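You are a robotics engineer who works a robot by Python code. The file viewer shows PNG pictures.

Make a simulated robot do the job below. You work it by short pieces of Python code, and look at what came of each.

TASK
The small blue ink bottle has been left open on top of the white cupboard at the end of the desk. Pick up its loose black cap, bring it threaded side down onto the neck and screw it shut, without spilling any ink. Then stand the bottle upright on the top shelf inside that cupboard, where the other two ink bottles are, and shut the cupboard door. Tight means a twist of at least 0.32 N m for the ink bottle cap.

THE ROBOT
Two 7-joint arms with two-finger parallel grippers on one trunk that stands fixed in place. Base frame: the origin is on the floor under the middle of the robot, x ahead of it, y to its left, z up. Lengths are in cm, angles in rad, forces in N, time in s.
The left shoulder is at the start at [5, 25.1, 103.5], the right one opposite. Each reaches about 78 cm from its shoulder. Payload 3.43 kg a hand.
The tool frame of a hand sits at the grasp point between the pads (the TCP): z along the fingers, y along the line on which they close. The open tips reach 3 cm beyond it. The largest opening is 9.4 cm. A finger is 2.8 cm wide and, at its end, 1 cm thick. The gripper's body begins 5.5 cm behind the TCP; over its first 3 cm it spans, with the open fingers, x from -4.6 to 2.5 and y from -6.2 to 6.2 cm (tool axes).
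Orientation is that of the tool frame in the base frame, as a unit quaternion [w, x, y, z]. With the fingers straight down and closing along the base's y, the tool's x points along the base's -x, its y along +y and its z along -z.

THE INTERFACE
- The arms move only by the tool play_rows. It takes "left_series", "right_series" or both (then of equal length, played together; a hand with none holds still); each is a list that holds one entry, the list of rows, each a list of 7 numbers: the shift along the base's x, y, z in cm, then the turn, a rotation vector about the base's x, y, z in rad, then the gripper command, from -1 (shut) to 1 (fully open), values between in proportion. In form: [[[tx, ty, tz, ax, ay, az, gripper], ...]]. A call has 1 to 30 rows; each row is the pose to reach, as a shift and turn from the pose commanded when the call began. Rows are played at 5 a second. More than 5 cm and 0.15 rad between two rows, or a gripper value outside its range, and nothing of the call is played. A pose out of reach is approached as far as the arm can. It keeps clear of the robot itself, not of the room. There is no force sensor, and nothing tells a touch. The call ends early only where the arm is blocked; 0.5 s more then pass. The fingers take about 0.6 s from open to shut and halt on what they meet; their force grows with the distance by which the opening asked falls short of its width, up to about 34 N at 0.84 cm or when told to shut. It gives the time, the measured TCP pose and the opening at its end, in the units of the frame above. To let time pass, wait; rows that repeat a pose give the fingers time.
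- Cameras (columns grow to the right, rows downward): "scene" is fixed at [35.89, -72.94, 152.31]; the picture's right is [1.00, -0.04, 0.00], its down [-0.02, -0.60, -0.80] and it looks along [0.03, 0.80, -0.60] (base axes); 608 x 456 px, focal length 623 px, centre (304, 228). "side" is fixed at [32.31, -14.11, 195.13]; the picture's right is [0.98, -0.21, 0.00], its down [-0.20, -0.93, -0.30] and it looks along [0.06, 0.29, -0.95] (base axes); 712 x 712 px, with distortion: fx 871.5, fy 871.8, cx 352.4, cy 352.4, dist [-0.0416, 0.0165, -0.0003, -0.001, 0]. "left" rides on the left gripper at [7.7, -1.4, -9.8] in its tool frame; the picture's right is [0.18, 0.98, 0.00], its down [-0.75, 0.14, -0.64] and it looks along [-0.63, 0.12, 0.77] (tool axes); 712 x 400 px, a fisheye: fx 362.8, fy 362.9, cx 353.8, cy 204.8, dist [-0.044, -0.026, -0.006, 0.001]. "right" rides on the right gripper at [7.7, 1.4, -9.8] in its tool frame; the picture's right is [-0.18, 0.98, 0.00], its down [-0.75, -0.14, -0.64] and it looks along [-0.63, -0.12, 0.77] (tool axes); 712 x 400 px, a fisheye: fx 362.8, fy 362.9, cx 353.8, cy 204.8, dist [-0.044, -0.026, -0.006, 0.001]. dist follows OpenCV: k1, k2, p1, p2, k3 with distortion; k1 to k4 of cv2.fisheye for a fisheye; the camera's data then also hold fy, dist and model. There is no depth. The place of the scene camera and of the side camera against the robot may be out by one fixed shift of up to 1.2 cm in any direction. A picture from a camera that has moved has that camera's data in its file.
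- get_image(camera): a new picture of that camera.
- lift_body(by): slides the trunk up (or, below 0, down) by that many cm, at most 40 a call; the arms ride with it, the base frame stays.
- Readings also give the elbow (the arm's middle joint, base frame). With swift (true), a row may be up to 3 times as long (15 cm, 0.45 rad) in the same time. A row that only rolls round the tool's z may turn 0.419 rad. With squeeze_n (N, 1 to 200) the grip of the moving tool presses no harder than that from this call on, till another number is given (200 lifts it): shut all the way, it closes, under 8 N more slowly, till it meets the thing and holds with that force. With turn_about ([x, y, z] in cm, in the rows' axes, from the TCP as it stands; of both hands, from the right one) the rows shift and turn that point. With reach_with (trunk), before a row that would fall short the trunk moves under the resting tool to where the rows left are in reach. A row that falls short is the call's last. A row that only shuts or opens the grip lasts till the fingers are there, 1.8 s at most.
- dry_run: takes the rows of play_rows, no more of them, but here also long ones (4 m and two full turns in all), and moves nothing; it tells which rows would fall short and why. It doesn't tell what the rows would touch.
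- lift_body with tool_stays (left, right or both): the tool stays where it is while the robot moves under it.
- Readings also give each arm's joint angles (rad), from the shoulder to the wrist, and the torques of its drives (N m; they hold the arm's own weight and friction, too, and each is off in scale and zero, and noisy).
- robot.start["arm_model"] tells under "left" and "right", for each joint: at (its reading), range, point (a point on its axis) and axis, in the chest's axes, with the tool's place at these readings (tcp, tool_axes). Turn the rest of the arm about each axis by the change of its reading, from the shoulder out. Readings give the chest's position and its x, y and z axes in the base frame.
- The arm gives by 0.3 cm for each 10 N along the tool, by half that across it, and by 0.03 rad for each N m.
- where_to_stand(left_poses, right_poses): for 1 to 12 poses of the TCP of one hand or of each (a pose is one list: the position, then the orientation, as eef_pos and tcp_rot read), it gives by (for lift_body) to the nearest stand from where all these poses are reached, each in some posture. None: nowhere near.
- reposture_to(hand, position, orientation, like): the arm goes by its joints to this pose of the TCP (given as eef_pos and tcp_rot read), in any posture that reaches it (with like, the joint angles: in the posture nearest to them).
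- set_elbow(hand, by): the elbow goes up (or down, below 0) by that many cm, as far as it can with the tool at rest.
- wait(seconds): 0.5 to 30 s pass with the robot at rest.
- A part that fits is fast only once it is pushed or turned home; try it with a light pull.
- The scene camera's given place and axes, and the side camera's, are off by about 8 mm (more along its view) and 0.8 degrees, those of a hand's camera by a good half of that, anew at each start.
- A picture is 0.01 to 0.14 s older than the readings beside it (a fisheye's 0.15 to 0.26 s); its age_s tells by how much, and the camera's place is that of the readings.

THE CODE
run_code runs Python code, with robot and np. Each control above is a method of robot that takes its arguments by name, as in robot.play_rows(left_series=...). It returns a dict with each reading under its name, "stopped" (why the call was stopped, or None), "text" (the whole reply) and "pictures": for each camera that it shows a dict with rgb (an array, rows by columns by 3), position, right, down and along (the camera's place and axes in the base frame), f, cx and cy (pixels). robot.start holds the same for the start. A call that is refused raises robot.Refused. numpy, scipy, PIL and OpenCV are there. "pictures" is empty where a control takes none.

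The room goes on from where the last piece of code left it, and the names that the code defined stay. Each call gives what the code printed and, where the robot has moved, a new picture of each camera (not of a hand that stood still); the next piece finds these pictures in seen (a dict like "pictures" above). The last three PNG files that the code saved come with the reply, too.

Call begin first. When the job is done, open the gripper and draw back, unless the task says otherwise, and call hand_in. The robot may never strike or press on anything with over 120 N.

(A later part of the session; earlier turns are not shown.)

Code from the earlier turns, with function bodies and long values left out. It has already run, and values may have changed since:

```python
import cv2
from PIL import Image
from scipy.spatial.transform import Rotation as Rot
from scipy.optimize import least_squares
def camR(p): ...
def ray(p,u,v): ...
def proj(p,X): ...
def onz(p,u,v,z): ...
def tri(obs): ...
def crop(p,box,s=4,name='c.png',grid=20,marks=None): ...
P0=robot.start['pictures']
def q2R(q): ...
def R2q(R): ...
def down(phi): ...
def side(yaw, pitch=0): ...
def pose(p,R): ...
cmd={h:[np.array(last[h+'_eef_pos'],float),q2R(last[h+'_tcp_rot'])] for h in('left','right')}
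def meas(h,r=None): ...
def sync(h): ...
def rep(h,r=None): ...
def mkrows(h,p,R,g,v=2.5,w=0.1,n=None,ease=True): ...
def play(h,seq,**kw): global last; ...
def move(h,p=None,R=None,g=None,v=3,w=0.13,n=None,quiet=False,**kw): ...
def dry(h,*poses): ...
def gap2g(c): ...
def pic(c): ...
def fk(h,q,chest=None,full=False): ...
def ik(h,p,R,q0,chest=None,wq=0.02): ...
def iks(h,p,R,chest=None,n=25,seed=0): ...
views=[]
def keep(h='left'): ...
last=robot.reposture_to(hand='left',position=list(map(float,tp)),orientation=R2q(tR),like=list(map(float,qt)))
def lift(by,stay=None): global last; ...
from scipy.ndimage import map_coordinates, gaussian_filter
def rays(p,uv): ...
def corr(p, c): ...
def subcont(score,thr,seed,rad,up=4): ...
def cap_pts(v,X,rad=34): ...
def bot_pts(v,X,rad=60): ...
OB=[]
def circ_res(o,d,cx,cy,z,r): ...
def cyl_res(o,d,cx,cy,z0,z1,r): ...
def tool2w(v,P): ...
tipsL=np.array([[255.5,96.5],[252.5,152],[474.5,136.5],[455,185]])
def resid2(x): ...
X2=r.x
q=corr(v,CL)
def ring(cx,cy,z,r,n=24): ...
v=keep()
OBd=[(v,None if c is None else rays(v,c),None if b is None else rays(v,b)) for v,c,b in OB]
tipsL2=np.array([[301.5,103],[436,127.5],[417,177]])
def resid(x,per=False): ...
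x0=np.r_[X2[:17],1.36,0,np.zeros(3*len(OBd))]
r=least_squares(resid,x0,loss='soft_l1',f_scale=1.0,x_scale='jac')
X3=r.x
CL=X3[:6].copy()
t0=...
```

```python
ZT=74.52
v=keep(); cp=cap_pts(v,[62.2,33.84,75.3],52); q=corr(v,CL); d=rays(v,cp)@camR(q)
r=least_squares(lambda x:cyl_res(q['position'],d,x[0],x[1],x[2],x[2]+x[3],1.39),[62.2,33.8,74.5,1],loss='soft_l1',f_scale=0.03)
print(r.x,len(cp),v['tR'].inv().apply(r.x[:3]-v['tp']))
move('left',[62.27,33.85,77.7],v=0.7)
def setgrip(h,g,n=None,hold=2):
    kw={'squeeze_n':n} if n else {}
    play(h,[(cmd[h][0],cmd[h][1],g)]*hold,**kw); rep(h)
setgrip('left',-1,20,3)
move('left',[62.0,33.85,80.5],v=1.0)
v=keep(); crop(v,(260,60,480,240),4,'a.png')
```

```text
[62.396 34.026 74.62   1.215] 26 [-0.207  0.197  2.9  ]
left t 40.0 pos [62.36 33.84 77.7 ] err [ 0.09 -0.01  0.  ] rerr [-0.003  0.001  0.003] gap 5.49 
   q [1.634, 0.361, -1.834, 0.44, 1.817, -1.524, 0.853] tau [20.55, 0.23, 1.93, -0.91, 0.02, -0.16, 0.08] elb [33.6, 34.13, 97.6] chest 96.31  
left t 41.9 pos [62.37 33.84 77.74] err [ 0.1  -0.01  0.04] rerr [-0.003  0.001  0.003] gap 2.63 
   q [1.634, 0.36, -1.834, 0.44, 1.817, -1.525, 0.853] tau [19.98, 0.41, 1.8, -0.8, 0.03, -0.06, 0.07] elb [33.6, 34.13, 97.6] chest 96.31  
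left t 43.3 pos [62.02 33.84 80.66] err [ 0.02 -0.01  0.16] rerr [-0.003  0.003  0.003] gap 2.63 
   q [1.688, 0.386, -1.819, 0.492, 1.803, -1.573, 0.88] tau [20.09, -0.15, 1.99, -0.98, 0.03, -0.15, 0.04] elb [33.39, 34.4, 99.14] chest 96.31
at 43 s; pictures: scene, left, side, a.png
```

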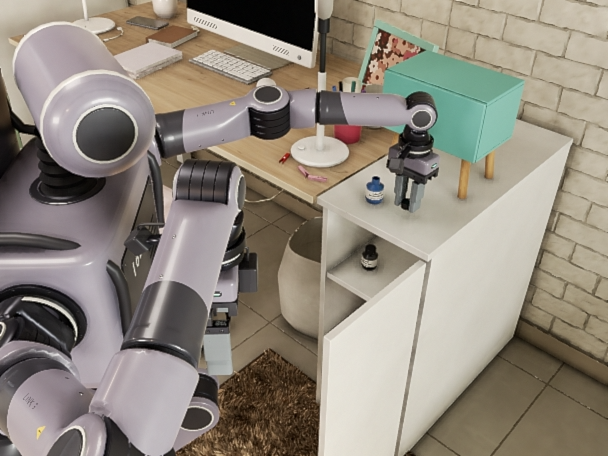

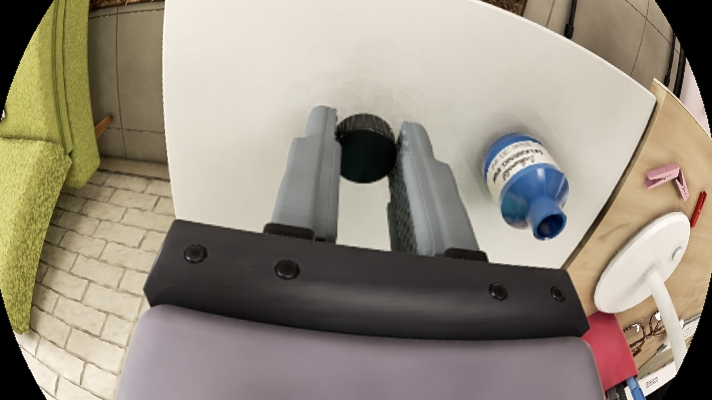

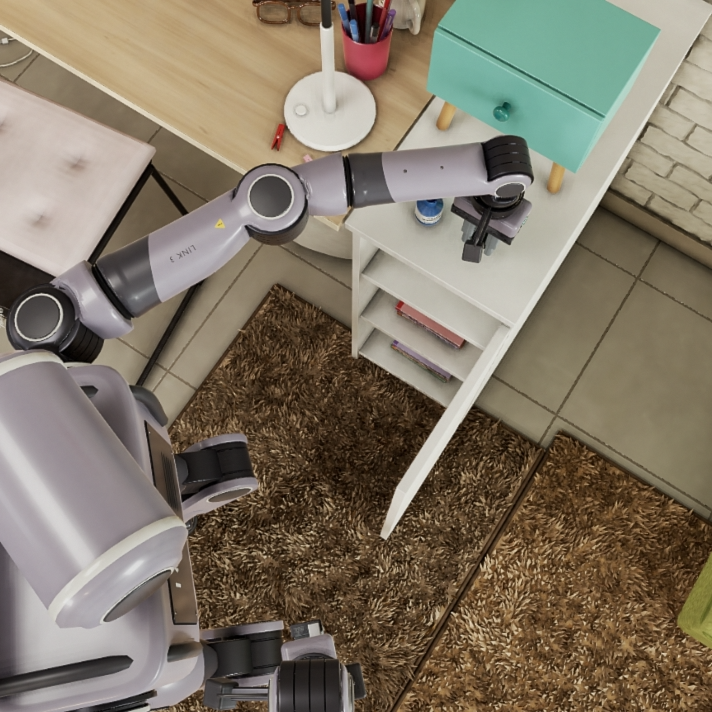

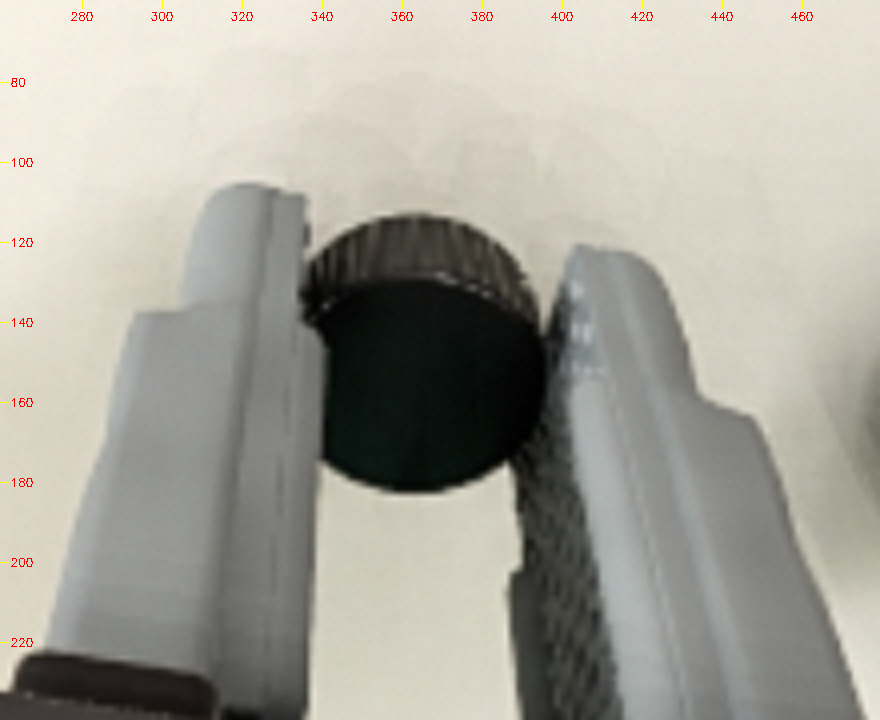

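```python
def toolcam(v,c):
    q=corr(v,c); Ti=v['tR'].inv()
    return Ti.apply(q['position']-v['tp']), Ti.apply(camR(q))
def arcs(v,us,vlo,vhi,sign):
    g=v['rgb'].astype(float).mean(2); out=[]
    for u in us:
        col=gaussian_filter(g[vlo:vhi,u],0.5); dg=np.gradient(col)*sign; i=dg[1:-1].argmax()+1
        o=0.5*(dg[i-1]-dg[i+1])/(dg[i-1]-2*dg[i]+dg[i+1]); out.append((u,vlo+i+o))
    return np.array(out)
a1=arcs(v,range(342,388,2),105,128,-1); a2=arcs(v,range(344,384,2),168,190,1)
o,M=toolcam(v,CL); d1=rays(v,a1)@M; d2=rays(v,a2)@M
r=least_squares(lambda x:np.r_[circ_res(o,d1,x[0],x[1],3.2,x[3]),circ_res(o,d2,x[0],x[1],3.2-x[2],x[3])],[0,0,1.1,1.39])
print(r.x,np.std(r.fun))
capT=np.array([r.x[0],r.x[1],3.2])
move('left',[61,34.8,85],v=1.5,quiet=True)
move('left',[56.1,40.7,84.6],down(210),v=1.5)
robot.wait(seconds=0.5)
v=keep(); crop(v,(260,30,480,230),4,'a.png')
```

```text
[ 0.119 -0.083  1.293  1.339] 0.008697713123700419
left t 46.7 pos [56.13 40.83 84.67] err [0.03 0.13 0.07] rerr [0.004 0.001 0.   ] gap 2.63 
   q [1.841, 0.749, -1.866, 0.956, 1.791, -1.599, 0.705] tau [16.83, -1.02, 3.62, -0.39, 0.02, -0.09, 0.14] elb [27.47, 43.99, 102.42] chest 96.98
at 47 s; pictures: scene, left, side, a.png
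```

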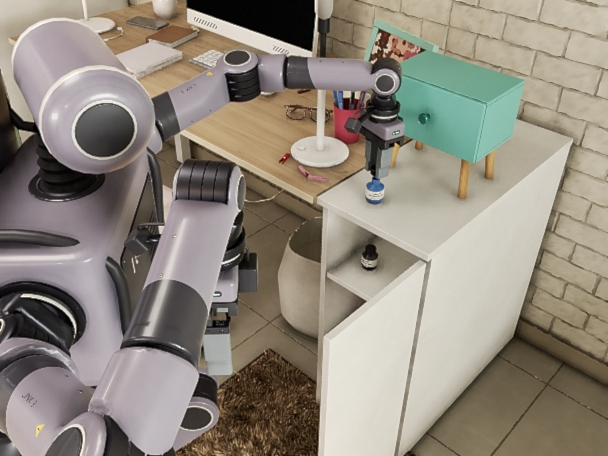

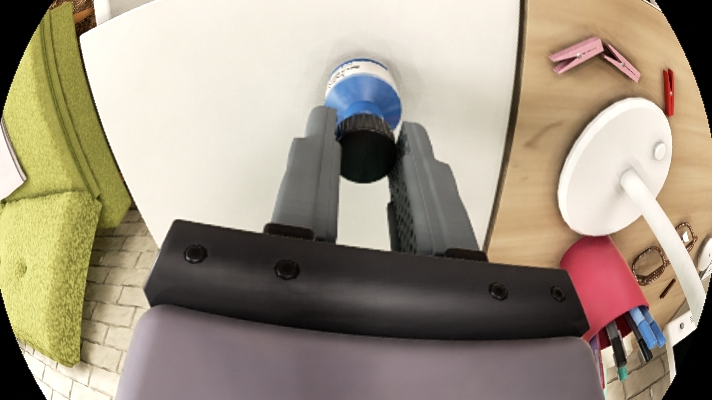

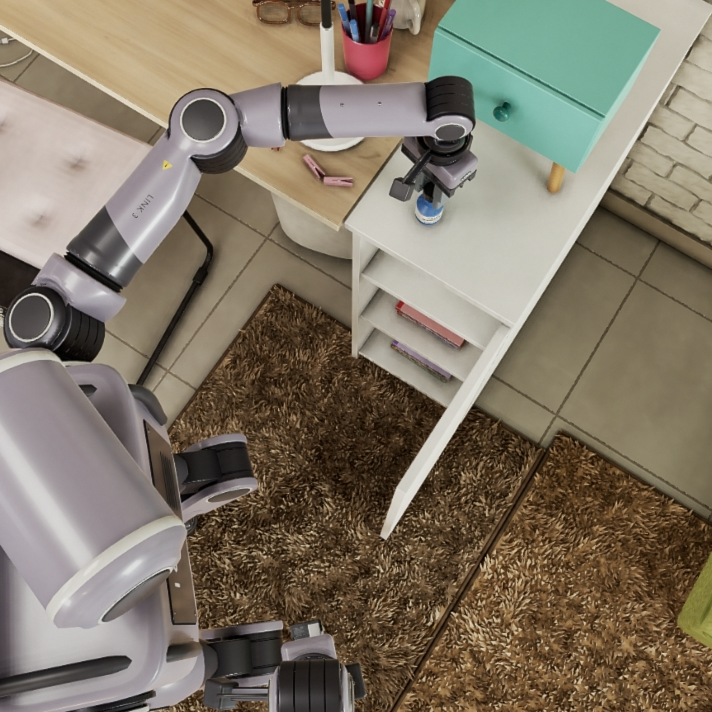

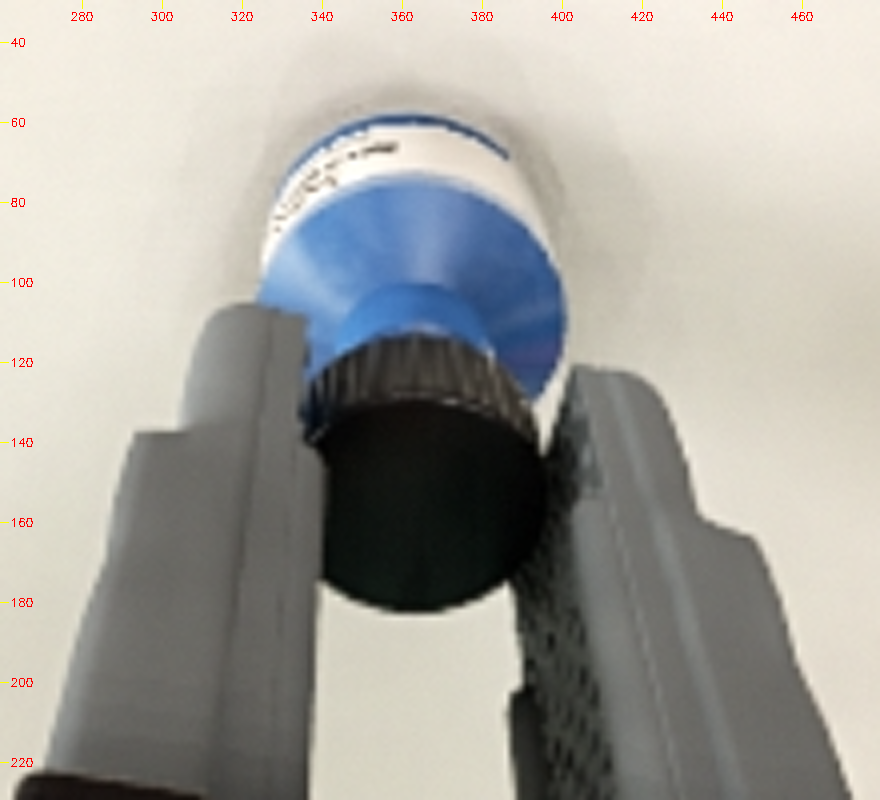

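```python
r=least_squares(lambda x:np.r_[resid(x),(x[6]-ZT)/0.03,(x[16]-1.25)/0.03],X3,loss='soft_l1',f_scale=1.0,x_scale='jac')
X4=r.x; print('cam',X4[:6]);print(dict(zip('z0,bx,by,rb,hb,rn,ht,cx,cy,rc,hc,w,go'.split(','),X4[6:19].round(2).tolist())))
def edgefit(v,c,C,z,rad,angs,score,sign=-1,span=0.35):
    # angs relative to tool x heading; returns px of the strongest edge along the radius
    q=corr(v,c); xh=v['tR'].as_matrix()[:,0]; a0=np.arctan2(xh[1],xh[0]); out=[]
    rs=np.linspace(rad-span,rad+span,57)
    for a in np.radians(angs):
        P=np.c_[C[0]+rs*np.cos(a0+a),C[1]+rs*np.sin(a0+a),np.full(len(rs),z)]
        uv=proj(q,P); s=gaussian_filter(map_coordinates(score,uv[:,::-1].T,order=3),2); g=np.gradient(s)*sign
        out.append(uv[g.argmax()])
    return np.array(out)
def blue(v): im=v['rgb'].astype(float); return im[...,2]-im[...,0]
def fitb(v,c,C=(56.1,40.7),z=77.76):
    pts=edgefit(v,c,C,z,1.97,np.arange(-80,115,5),blue(v)); q=corr(v,c); d=rays(v,pts)@camR(q)
    r=least_squares(lambda x:circ_res(q['position'],d,x[0],x[1],z,x[2]),[C[0],C[1],1.97],loss='soft_l1',f_scale=0.02)
    return r.x,np.median(np.abs(r.fun)),pts
vA=v
move('left',[56.1,40.7,84.6],down(300),w=0.2 if False else 0.14)
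robot.wait(seconds=0.5)
vB=keep()
ims=[]
for v in(vA,vB):
    for c in(CL,X4[:6]):
        x,e,pts=fitb(v,c); 
        o,M=toolcam(v,c); d1=rays(v,a1)@M; d2=rays(v,a2)@M
        rc=least_squares(lambda x:np.r_[circ_res(o,d1,x[0],x[1],3.2,x[3]),circ_res(o,d2,x[0],x[1],3.2-x[2],x[3])],[0,0,1.1,1.39]).x
        print(x,e,'cap in tool',rc,'cap world',tool2w(v,[rc[0],rc[1],3.2]))
    ims.append(crop(v,(300,40,430,200),4,None,20,pts))
Image.fromarray(np.hstack(ims)).save('a.png')
```

```text
cam [-0.128 -0.68  -0.792 -0.002  0.004 -0.014]
{'z0': 74.54, 'bx': 56.18, 'by': 40.81, 'rb': 2.0, 'hb': 3.35, 'rn': 0.94, 'ht': 5.34, 'cx': 62.26, 'cy': 33.86, 'rc': 1.37, 'hc': 1.15, 'w': 1.37, 'go': 0.11}
left t 50.8 pos [56.18 40.79 84.64] err [0.08 0.09 0.04] rerr [ 0.001  0.002 -0.003] gap 2.63 
   q [1.868, 0.738, -1.927, 0.951, 1.836, -1.578, 2.267] tau [16.62, -1.35, 3.39, -0.99, 0.02, -0.02, 0.1] elb [27.48, 43.77, 102.92] chest 97.01  
[56.355 40.809  2.031] 0.009744393635902071 cap in tool [ 0.006 -0.257  1.292  1.353] cap world [56.25  40.617 81.469]
[56.339 40.792  2.024] 0.010680083065270018 cap in tool [ 0.019 -0.257  1.281  1.35 ] cap world [56.239 40.61  81.469]
[56.052 40.927  1.949] 0.01978754036943875 cap in tool [-0.085  0.047  1.29   1.341] cap world [56.091 40.844 81.44 ]
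[56.058 40.928  1.955] 0.022313224696777212 cap in tool [-0.072  0.046  1.279  1.339] cap world [56.098 40.833 81.44 ]
at 51 s; pictures: scene, left, side, a.png
```

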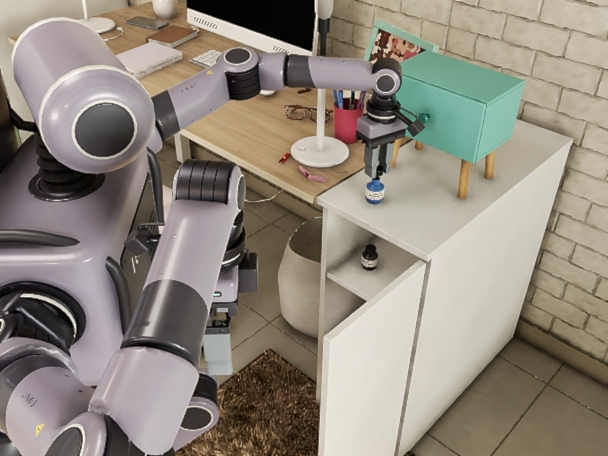

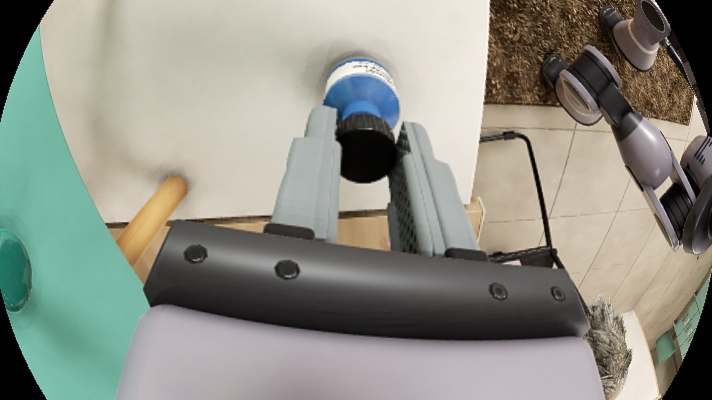

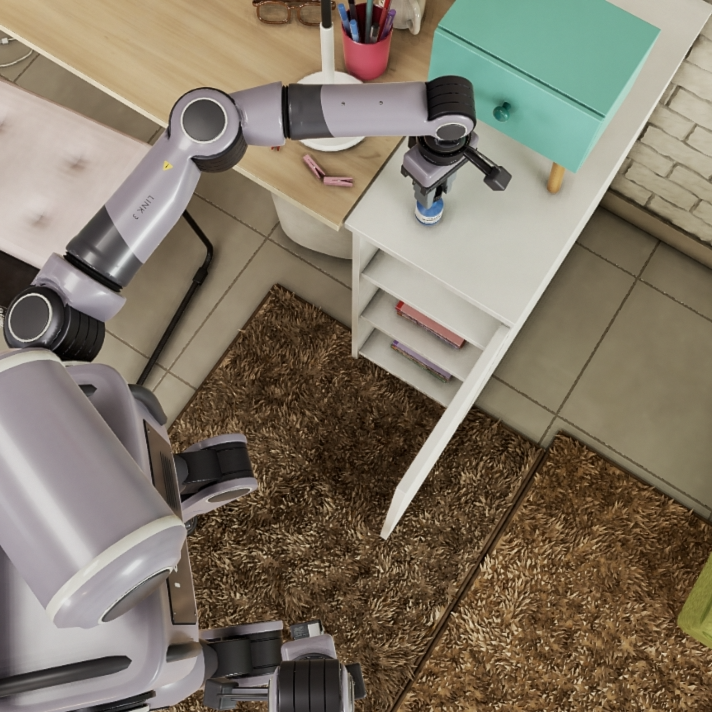

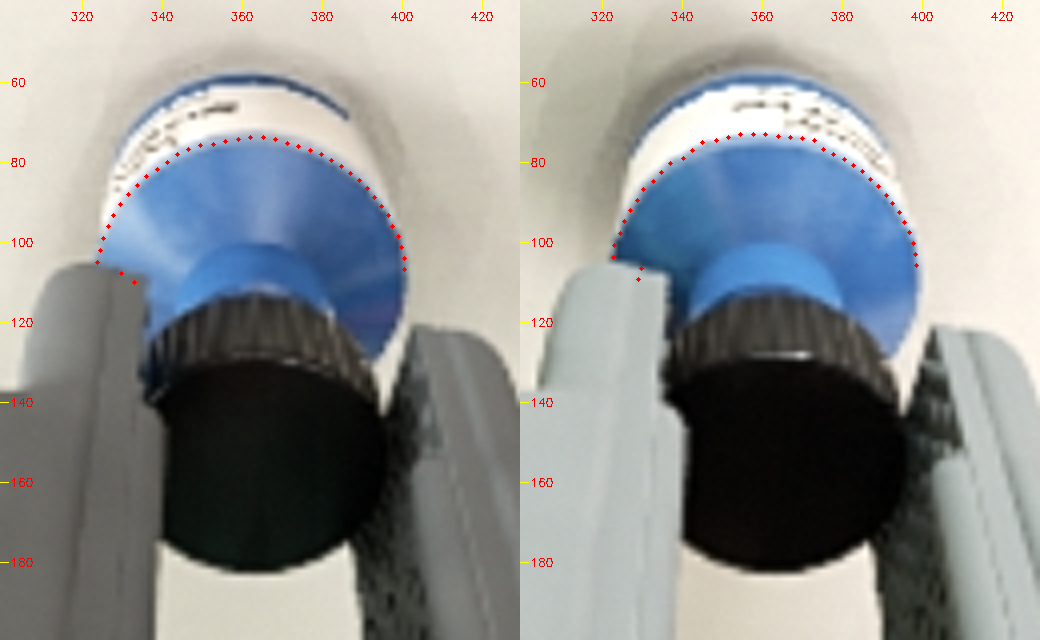

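```python
MOUNT={}
for h in('left','right'):
    p=P0[h]; tp,tR=meas(h,robot.start); MOUNT[h]=(tR.inv().apply(np.array(p['position'])-tp), tR.inv()*Rot.from_matrix(camR(p).T)); print(MOUNT[h][0])
def settool(p,h):
    R=Rot.from_matrix(camR(p).T)*MOUNT[h][1].inv(); p['tR']=R; p['tp']=np.array(p['position'])-R.apply(MOUNT[h][0]); return p
def pic(c):
    p=robot.get_image(camera=c)['pictures'][c]
    return settool(p,c) if c in MOUNT else p
for v in views: settool(v,'left')
CL=X4[:6].copy()
BX=np.array([56.07,40.8])
t0=None
for z in (83.8,83.5,83.3,83.1,82.9,82.7,82.5,82.3,82.1,81.9):
    move('left',[*BX,z],down(300),v=0.5,quiet=True)
    p,R=meas('left'); tau=last['left_joint torques']; print(z,p,tau,last['chest position'][2])
    if t0 is None or z>83.4: t0=tau[0]
    if t0-tau[0]>1.8: break
v=keep(); crop(v,(280,40,460,220),4,'a.png')
crop(pic('scene'),(340,130,420,220),8,'b.png')
```

```text
[ 7.797 -1.499 -9.766]
[ 7.75  1.34 -9.8 ]
83.8 [56.01 40.66 83.82] [16.91, -0.75, 3.5, -0.7, 0.01, -0.02, 0.1] 97.01
83.5 [56.29 40.86 83.53] [16.77, -0.72, 3.51, -0.7, 0.02, 0.0, 0.09] 97.01
83.3 [56.11 40.79 83.29] [16.67, -0.71, 3.51, -0.71, 0.0, 0.01, 0.09] 97.01
83.1 [56.02 40.76 83.25] [16.61, -0.71, 3.35, -0.73, 0.01, -0.01, 0.08] 97.01
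82.9 [56.21 40.88 82.95] [16.83, -0.68, 3.4, -0.68, 0.01, 0.02, 0.09] 97.01
82.7 [56.16 40.84 82.87] [16.53, -0.5, 3.56, -0.69, -0.04, 0.04, 0.07] 97.01
82.5 [56.04 40.89 82.6 ] [15.94, -0.76, 3.5, -0.54, -0.01, 0.12, 0.09] 97.02
82.3 [56.03 40.89 82.59] [13.19, -0.84, 2.83, -0.23, 0.05, 0.22, 0.1] 97.02
at 56 s; pictures: scene, left, side, a.png, b.png
```

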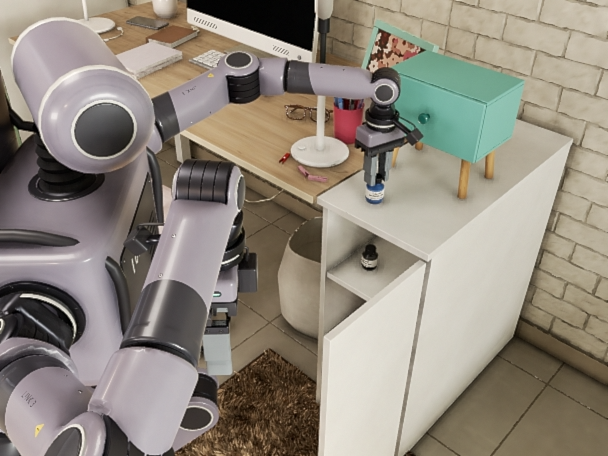

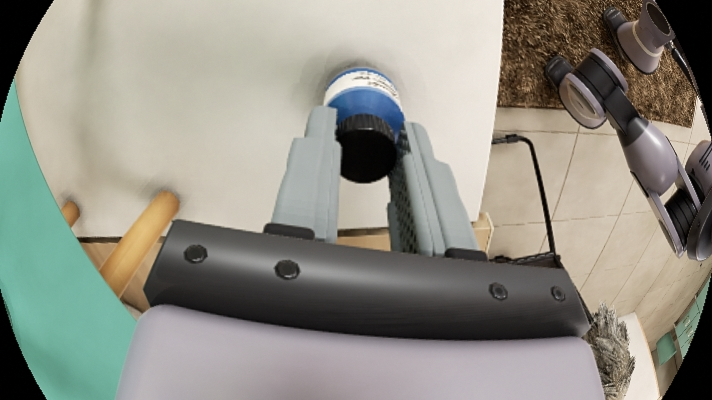

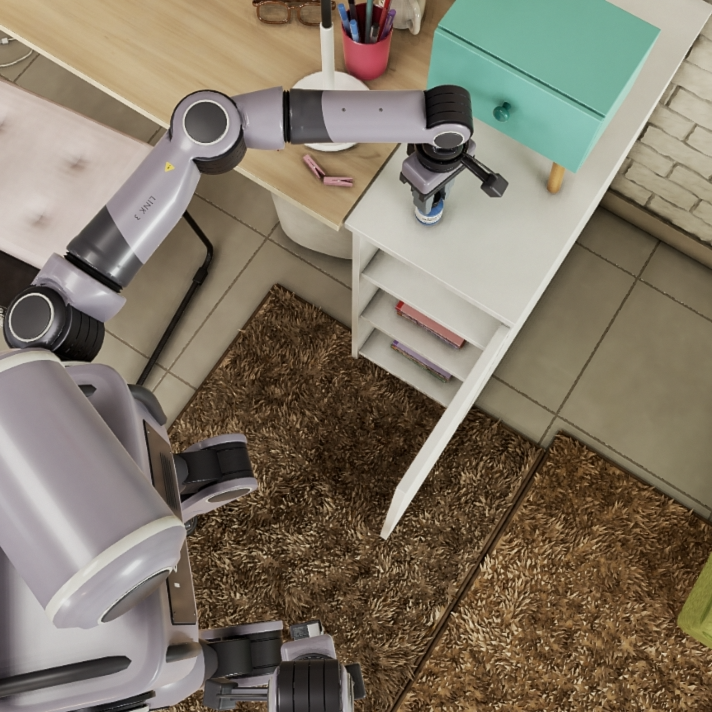

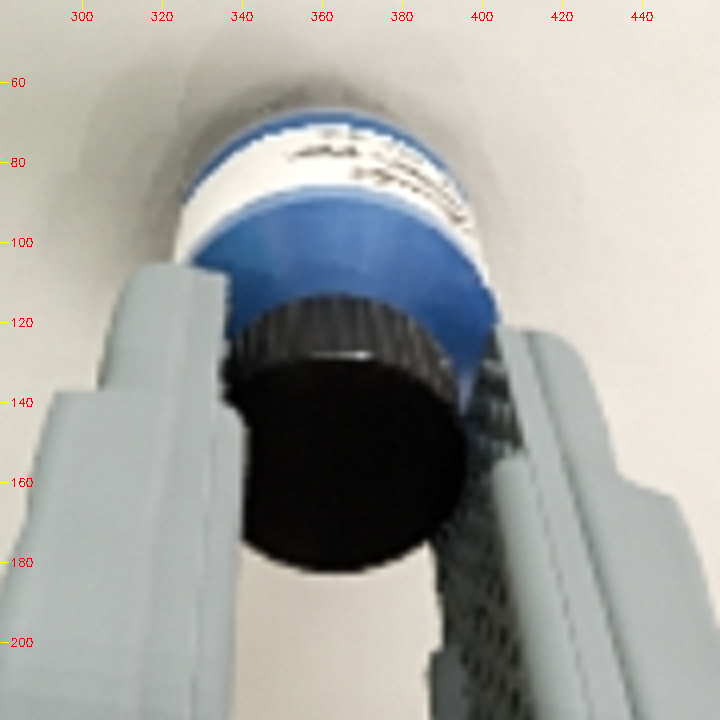

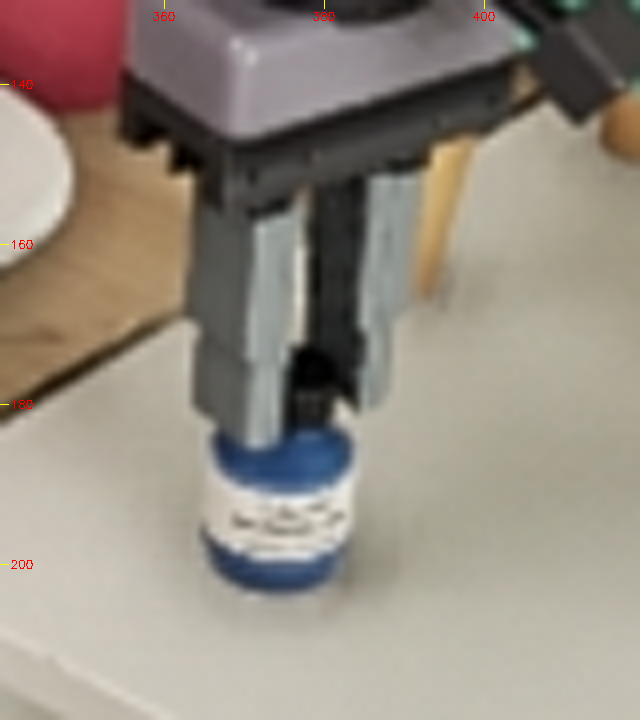

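```python
ims=[]
for phi in (270,240,210,180):
    move('left',[*BX,82.3],down(phi),w=0.14,quiet=True)
    p,R=meas('left'); print(phi,p,(R*cmd['left'][1].inv()).as_rotvec(),last['left_joint torques'],last['left_finger_gap'],last['chest position'][2])
    v=pic('left'); s=pic('scene')
    ims.append(np.vstack([crop(v,(310,50,420,190),3,None,0),cv2.resize(crop(s,(354,165,396,210),8,None,0),(330,354))]))
Image.fromarray(np.hstack(ims)).save('a.png')
```

```text
270 [56.   40.88 82.56] [-0.003 -0.003  0.   ] [13.5, -0.78, 2.94, -0.48, 0.03, 0.06, 0.0] 2.63 96.87
240 [56.04 40.73 82.55] [-0.002 -0.001  0.003] [14.62, -0.99, 3.24, -0.25, -0.02, 0.25, 0.0] 2.63 96.87
210 [56.03 40.72 82.53] [ 0.     0.    -0.002] [14.99, 0.11, 3.06, -1.04, -0.32, -0.14, 0.01] 2.63 96.91
180 [55.97 40.83 82.52] [0.002 0.004 0.   ] [13.89, -1.59, 3.04, -0.35, 0.18, 0.17, -0.01] 2.63 96.88
at 62 s; pictures: scene, left, side, a.png
```

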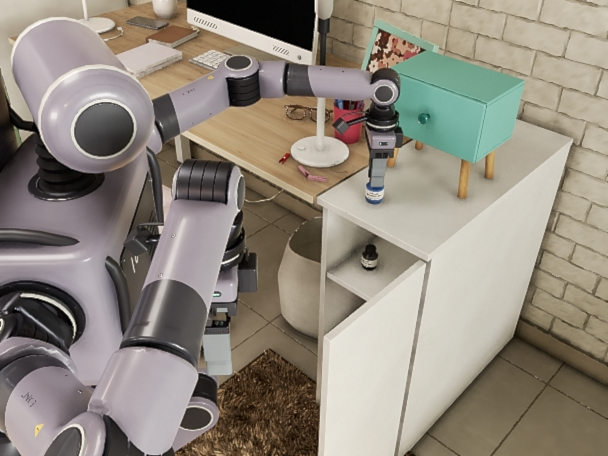

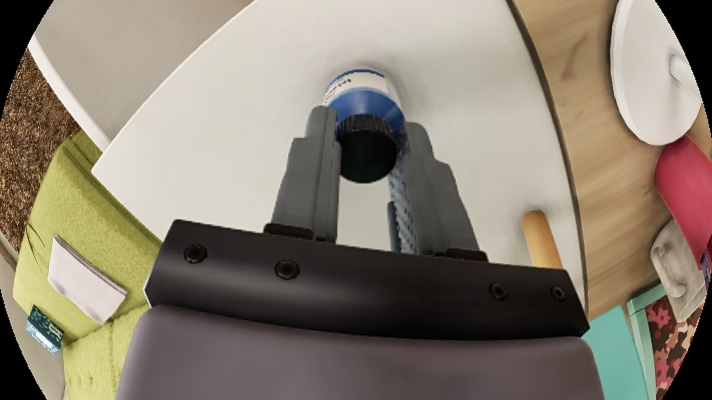

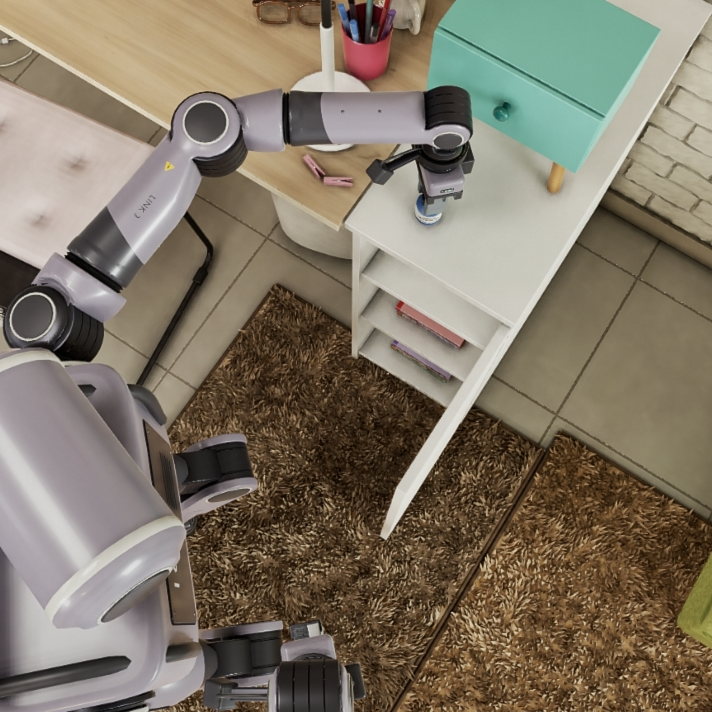

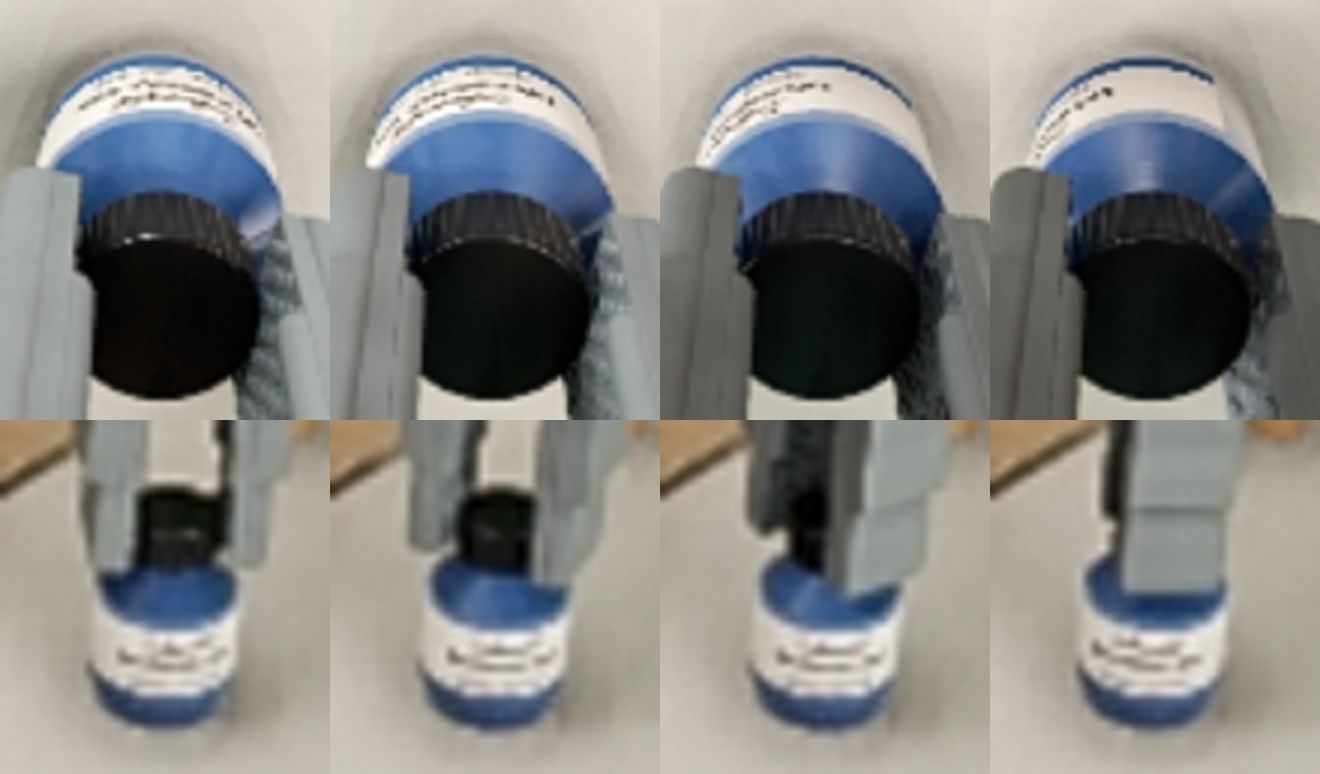

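```python
def turnsteps(steps):
    ims=[]
    for phi,z in steps:
        move('left',[*BX,z],down(phi),w=0.14,quiet=True)
        p,R=meas('left'); print(phi,p,(R*cmd['left'][1].inv()).as_rotvec(),last['left_joint torques'],last['left_finger_gap'],last['chest position'][2])
        v=pic('left'); s=pic('scene')
        ims.append(np.vstack([crop(v,(310,50,420,190),3,None,0),cv2.resize(crop(s,(354,165,396,210),8,None,0),(330,354))]))
    return ims
ims=turnsteps([(155,82.15),(130,82.1)])
move('left',[*BX,82.45],v=0.5)
setgrip('left',gap2g(4.6))
v=pic('left'); s=pic('scene')
ims.append(np.vstack([crop(v,(310,50,420,190),3,None,0),cv2.resize(crop(s,(354,165,396,210),8,None,0),(330,354))]))
Image.fromarray(np.hstack(ims)).save('a.png')
```

```text
155 [55.97 40.81 82.5 ] [ 0.002 -0.002  0.001] [13.88, -0.34, 2.69, 0.07, -0.01, -0.02, -0.04] 2.63 96.88
130 [55.96 40.8  82.47] [ 0.003 -0.004 -0.001] [12.95, -0.36, 2.56, 0.2, 0.04, -0.05, -0.03] 2.63 96.41
left t 65.6 pos [56.06 40.84 82.6 ] err [-0.01  0.04  0.15] rerr [ 0.003 -0.004 -0.001] gap 2.63 
   q [1.785, 0.768, -1.81, 0.979, 1.745, -1.581, -0.681] tau [17.82, -0.39, 3.75, -0.52, 0.0, -0.12, 0.06] elb [27.4, 44.36, 100.59] chest 96.41  
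left t 67.0 pos [56.06 40.84 82.61] err [-0.01  0.04  0.16] rerr [ 0.003 -0.004 -0.001] gap 4.63 
   q [1.785, 0.768, -1.81, 0.979, 1.745, -1.581, -0.681] tau [16.77, -0.98, 3.56, -0.42, 0.02, -0.08, 0.07] elb [27.4, 44.36, 100.59] chest 96.41
at 67 s; pictures: scene, left, side, a.png
```

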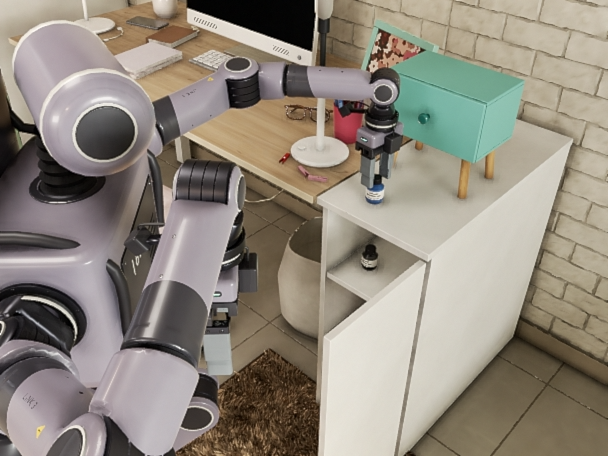

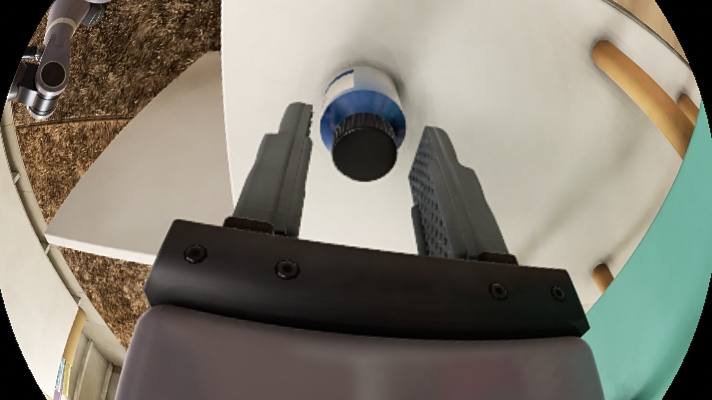

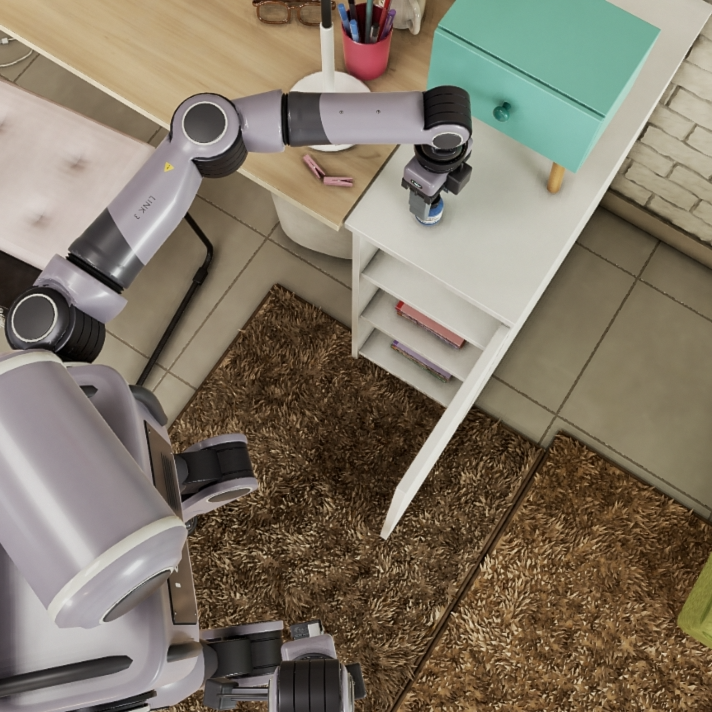

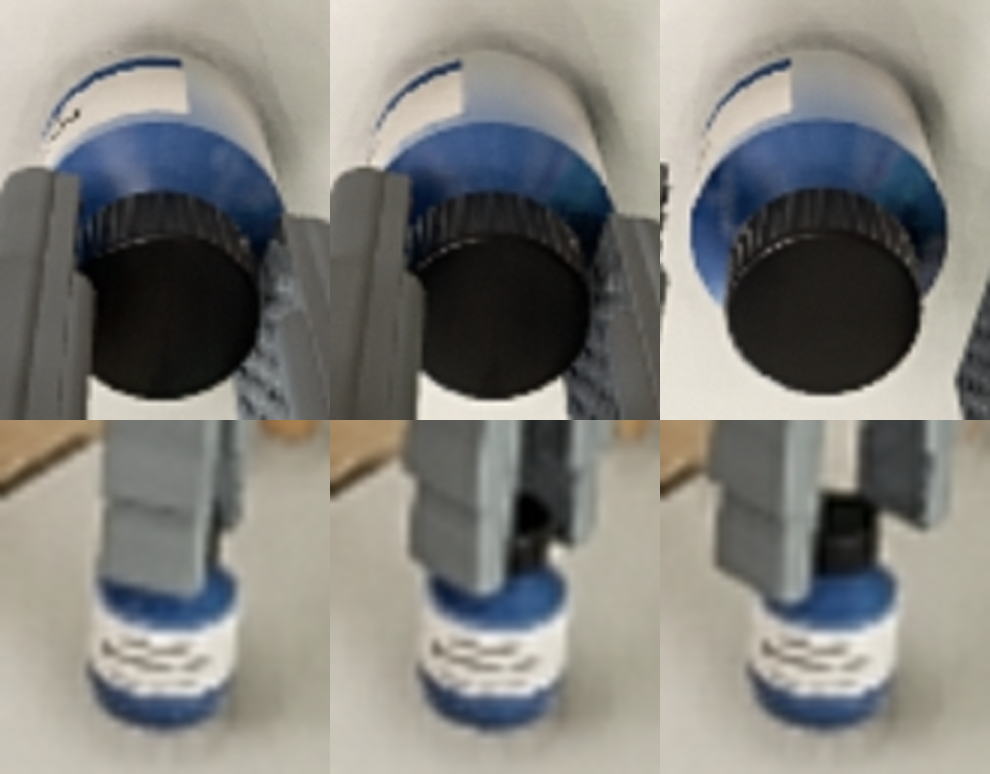

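```python
move('left',[*BX,82.3],down(300),w=0.14)
setgrip('left',-1,20,3)
ims=turnsteps([(260,81.95),(220,81.9),(175,81.87),(130,81.83)])
Image.fromarray(np.hstack(ims)).save('a.png')
```

```text
left t 74.1 pos [56.14 40.82 82.42] err [0.07 0.02 0.12] rerr [-0.003 -0.001  0.002] gap 4.63 
   q [1.836, 0.749, -1.948, 0.969, 1.841, -1.522, 2.272] tau [16.94, -1.31, 3.42, -0.84, 0.04, -0.13, 0.05] elb [27.37, 43.95, 102.13] chest 96.96  
left t 75.6 pos [56.03 40.87 82.21] err [-0.04  0.07 -0.09] rerr [-0.003 -0.001  0.002] gap 2.64 
   q [1.836, 0.754, -1.948, 0.979, 1.84, -1.52, 2.278] tau [17.0, -0.97, 3.49, -0.94, 0.02, -0.05, 0.06] elb [27.3, 44.15, 102.02] chest 96.97  
260 [56.05 40.83 82.19] [-0.003 -0.005  0.002] [14.29, -0.71, 2.94, -0.26, -0.05, -0.09, -0.03] 2.64 96.97
220 [56.14 40.75 82.26] [-0.006 -0.002 -0.   ] [13.99, -0.54, 2.09, -0.54, -0.3, -0.05, 0.08] 2.64 96.74
175 [56.12 40.78 82.22] [ 0.     0.002 -0.003] [13.42, -1.43, 2.75, -0.4, 0.03, 0.27, -0.01] 2.64 96.73
130 [56.18 40.72 82.21] [ 0.     0.    -0.001] [12.83, -0.4, 2.62, 0.18, 0.02, -0.01, -0.06] 2.64 97.08
at 84 s; pictures: scene, left, side, a.png
```

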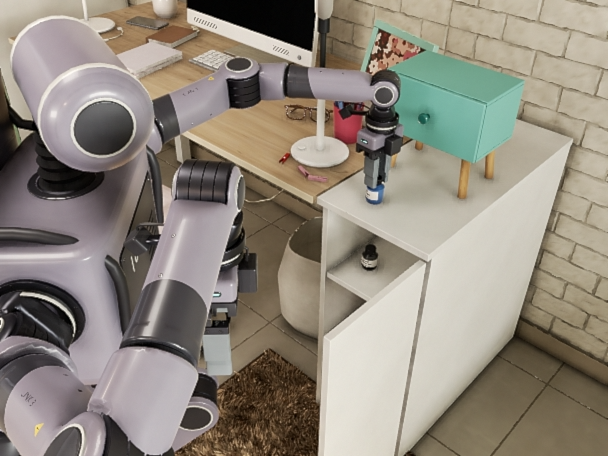

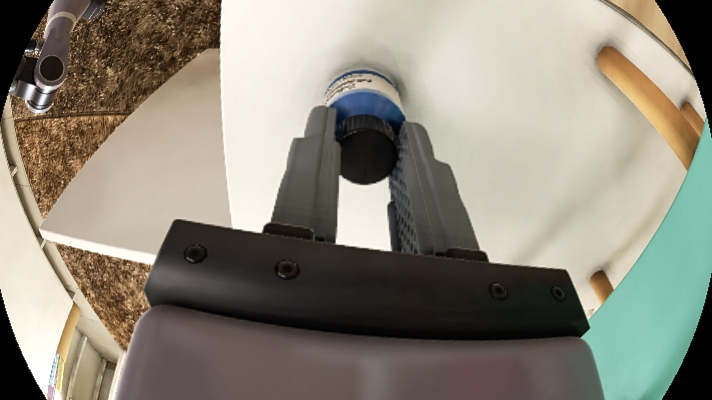

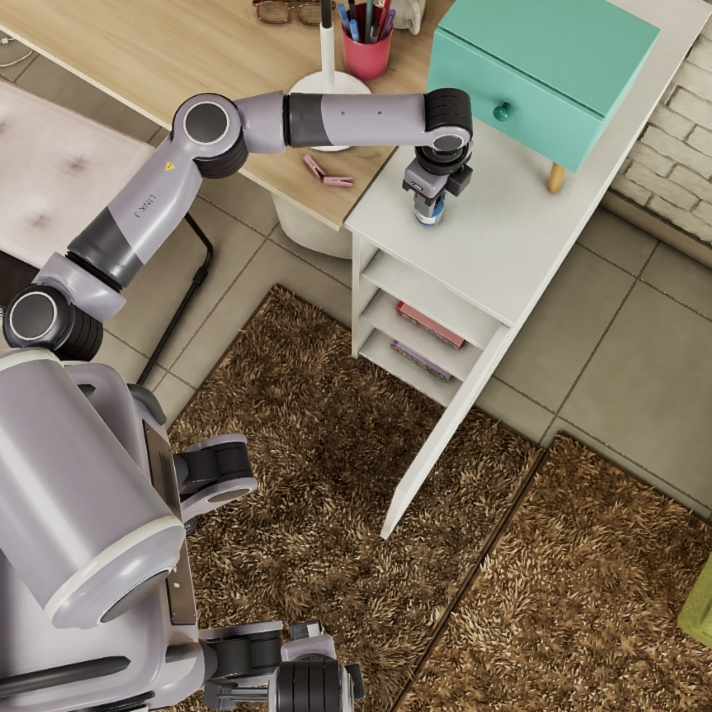

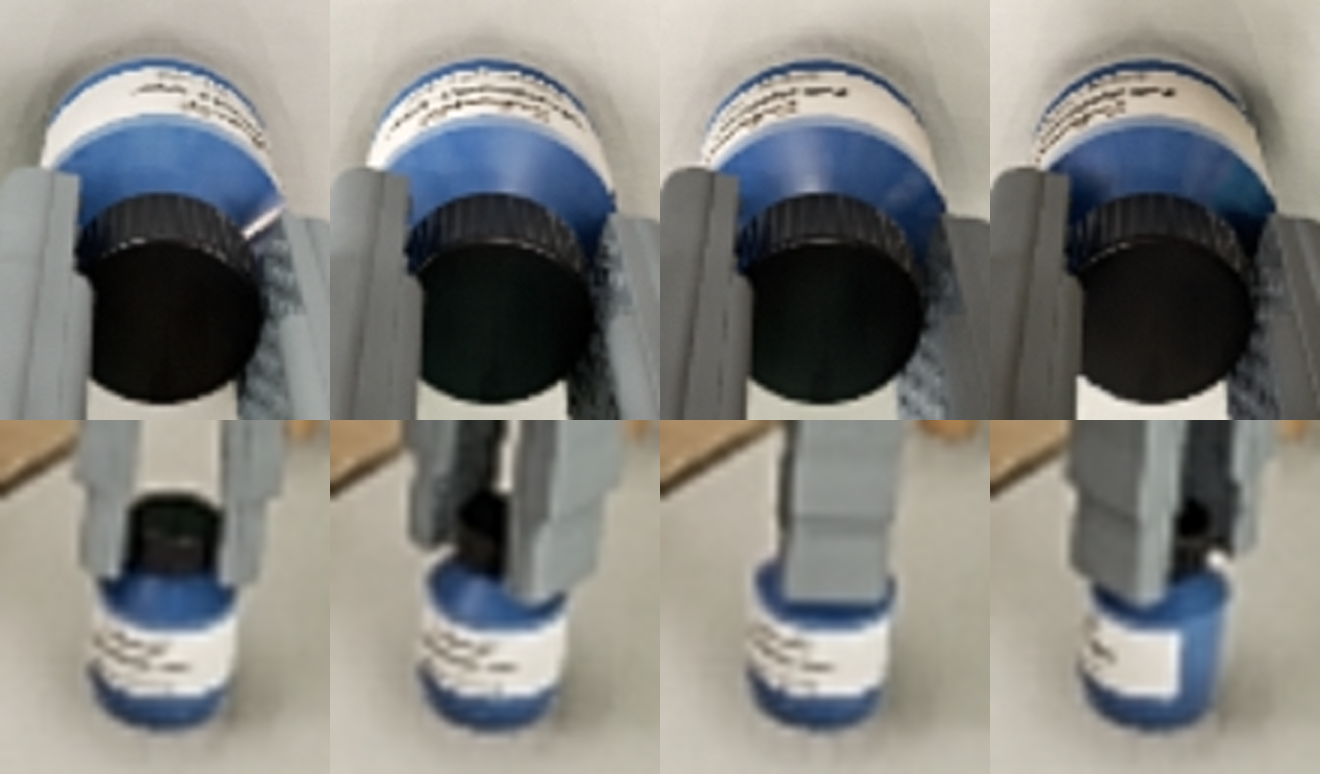

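```python
move('left',[*BX,82.2],v=0.5)
setgrip('left',-1,200,2)
move('left',[*BX,82.9],v=0.4)
v=pic('left'); s=pic('scene')
Image.fromarray(np.hstack([crop(v,(310,50,420,190),4,None,0),cv2.resize(crop(s,(354,165,396,210),8,None,0),(520,560))])).save('a.png')
for yaw in(50,70,90):
    print(yaw)
    for m,q,e in iks('right',[38,12,86],side(yaw,0),103,16)[:4]: print('   ',round(m,2),q,e)
print(ik('left',np.array([38,12,92.]),down(225),np.array([2.1,0.6,-1.9,1.6,1.9,-1.7,1.5]),103))
```

```text
left t 84.3 pos [56.1  40.8  82.22] err [0.03 0.   0.02] rerr [-0.001  0.003 -0.001] gap 2.64 
   q [1.752, 0.771, -1.785, 0.981, 1.728, -1.573, -0.679] tau [15.98, -0.93, 3.31, -0.59, 0.02, -0.09, 0.14] elb [27.49, 44.77, 100.96] chest 97.07  
left t 85.0 pos [56.1  40.8  82.22] err [0.03 0.   0.02] rerr [ 0.001  0.002 -0.001] gap 2.63 
   q [1.752, 0.77, -1.785, 0.979, 1.728, -1.574, -0.677] tau [16.95, -0.28, 3.59, -0.22, 0.04, -0.08, 0.08] elb [27.43, 44.48, 100.84] chest 97.08  
left t 85.9 pos [56.06 40.91 82.9 ] err [-0.01  0.11  0.  ] rerr [ 0.001  0.002 -0.001] gap 2.63 
   q [1.763, 0.764, -1.78, 0.969, 1.728, -1.588, -0.682] tau [17.75, -1.05, 3.61, -0.53, 0.01, -0.14, 0.06] elb [27.37, 44.45, 101.13] chest 97.08  
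50
    0.52 [ 0.52   0.215 -1.234  1.995 -0.451 -0.629 -2.188] [ 20.195 -29.648  77.744]
    0.02 [ 1.987 -0.381 -2.54   1.995 -0.263 -1.464 -0.391] [ 30.521 -13.032 112.479]
    0.02 [-0.073 -0.204 -0.712  1.996 -2.842  0.557 -0.461] [  4.38  -17.833  74.09 ]
    0.02 [ 0.344  0.137 -1.073  1.996  2.842  0.557  0.626] [ 15.879 -27.484  75.334]
70
    0.6 [ 1.232  0.361 -1.815  1.916 -0.882 -0.472 -1.074] [ 31.719 -33.846  93.056]
    0.6 [ 1.242  0.358 -1.826  1.916 -0.887 -0.48  -1.06 ] [ 31.826 -33.784  93.294]
    0.5 [ 0.457  0.229 -0.991  1.917 -2.358  0.382 -0.224] [ 18.91  -30.272  77.128]
    0.3 [ 0.123 -0.097 -0.619  1.916 -2.191  0.762 -0.8  ] [ 10.197 -21.133  73.909]
90
    0.79 [ 1.066  0.385 -1.536  1.715 -0.135  0.243 -1.931] [ 29.81  -34.477  89.362]
    0.75 [ 0.854  0.352 -1.278  1.715 -0.906  0.351 -1.309] [ 26.914 -33.622  84.652]
    0.74 [ 0.818  0.341 -1.234  1.715 -0.994  0.381 -1.248] [ 26.35  -33.328  83.869]
    0.47 [ 0.413  0.065 -0.706  1.715 -1.609  0.863 -1.023] [ 18.324 -25.786  76.334]
(array([ 2.058,  0.551, -1.858,  1.941,  1.951, -1.411,  2.084]), np.float64(2.3044663905274247e-05))
at 86 s; pictures: scene, left, side, a.png
```

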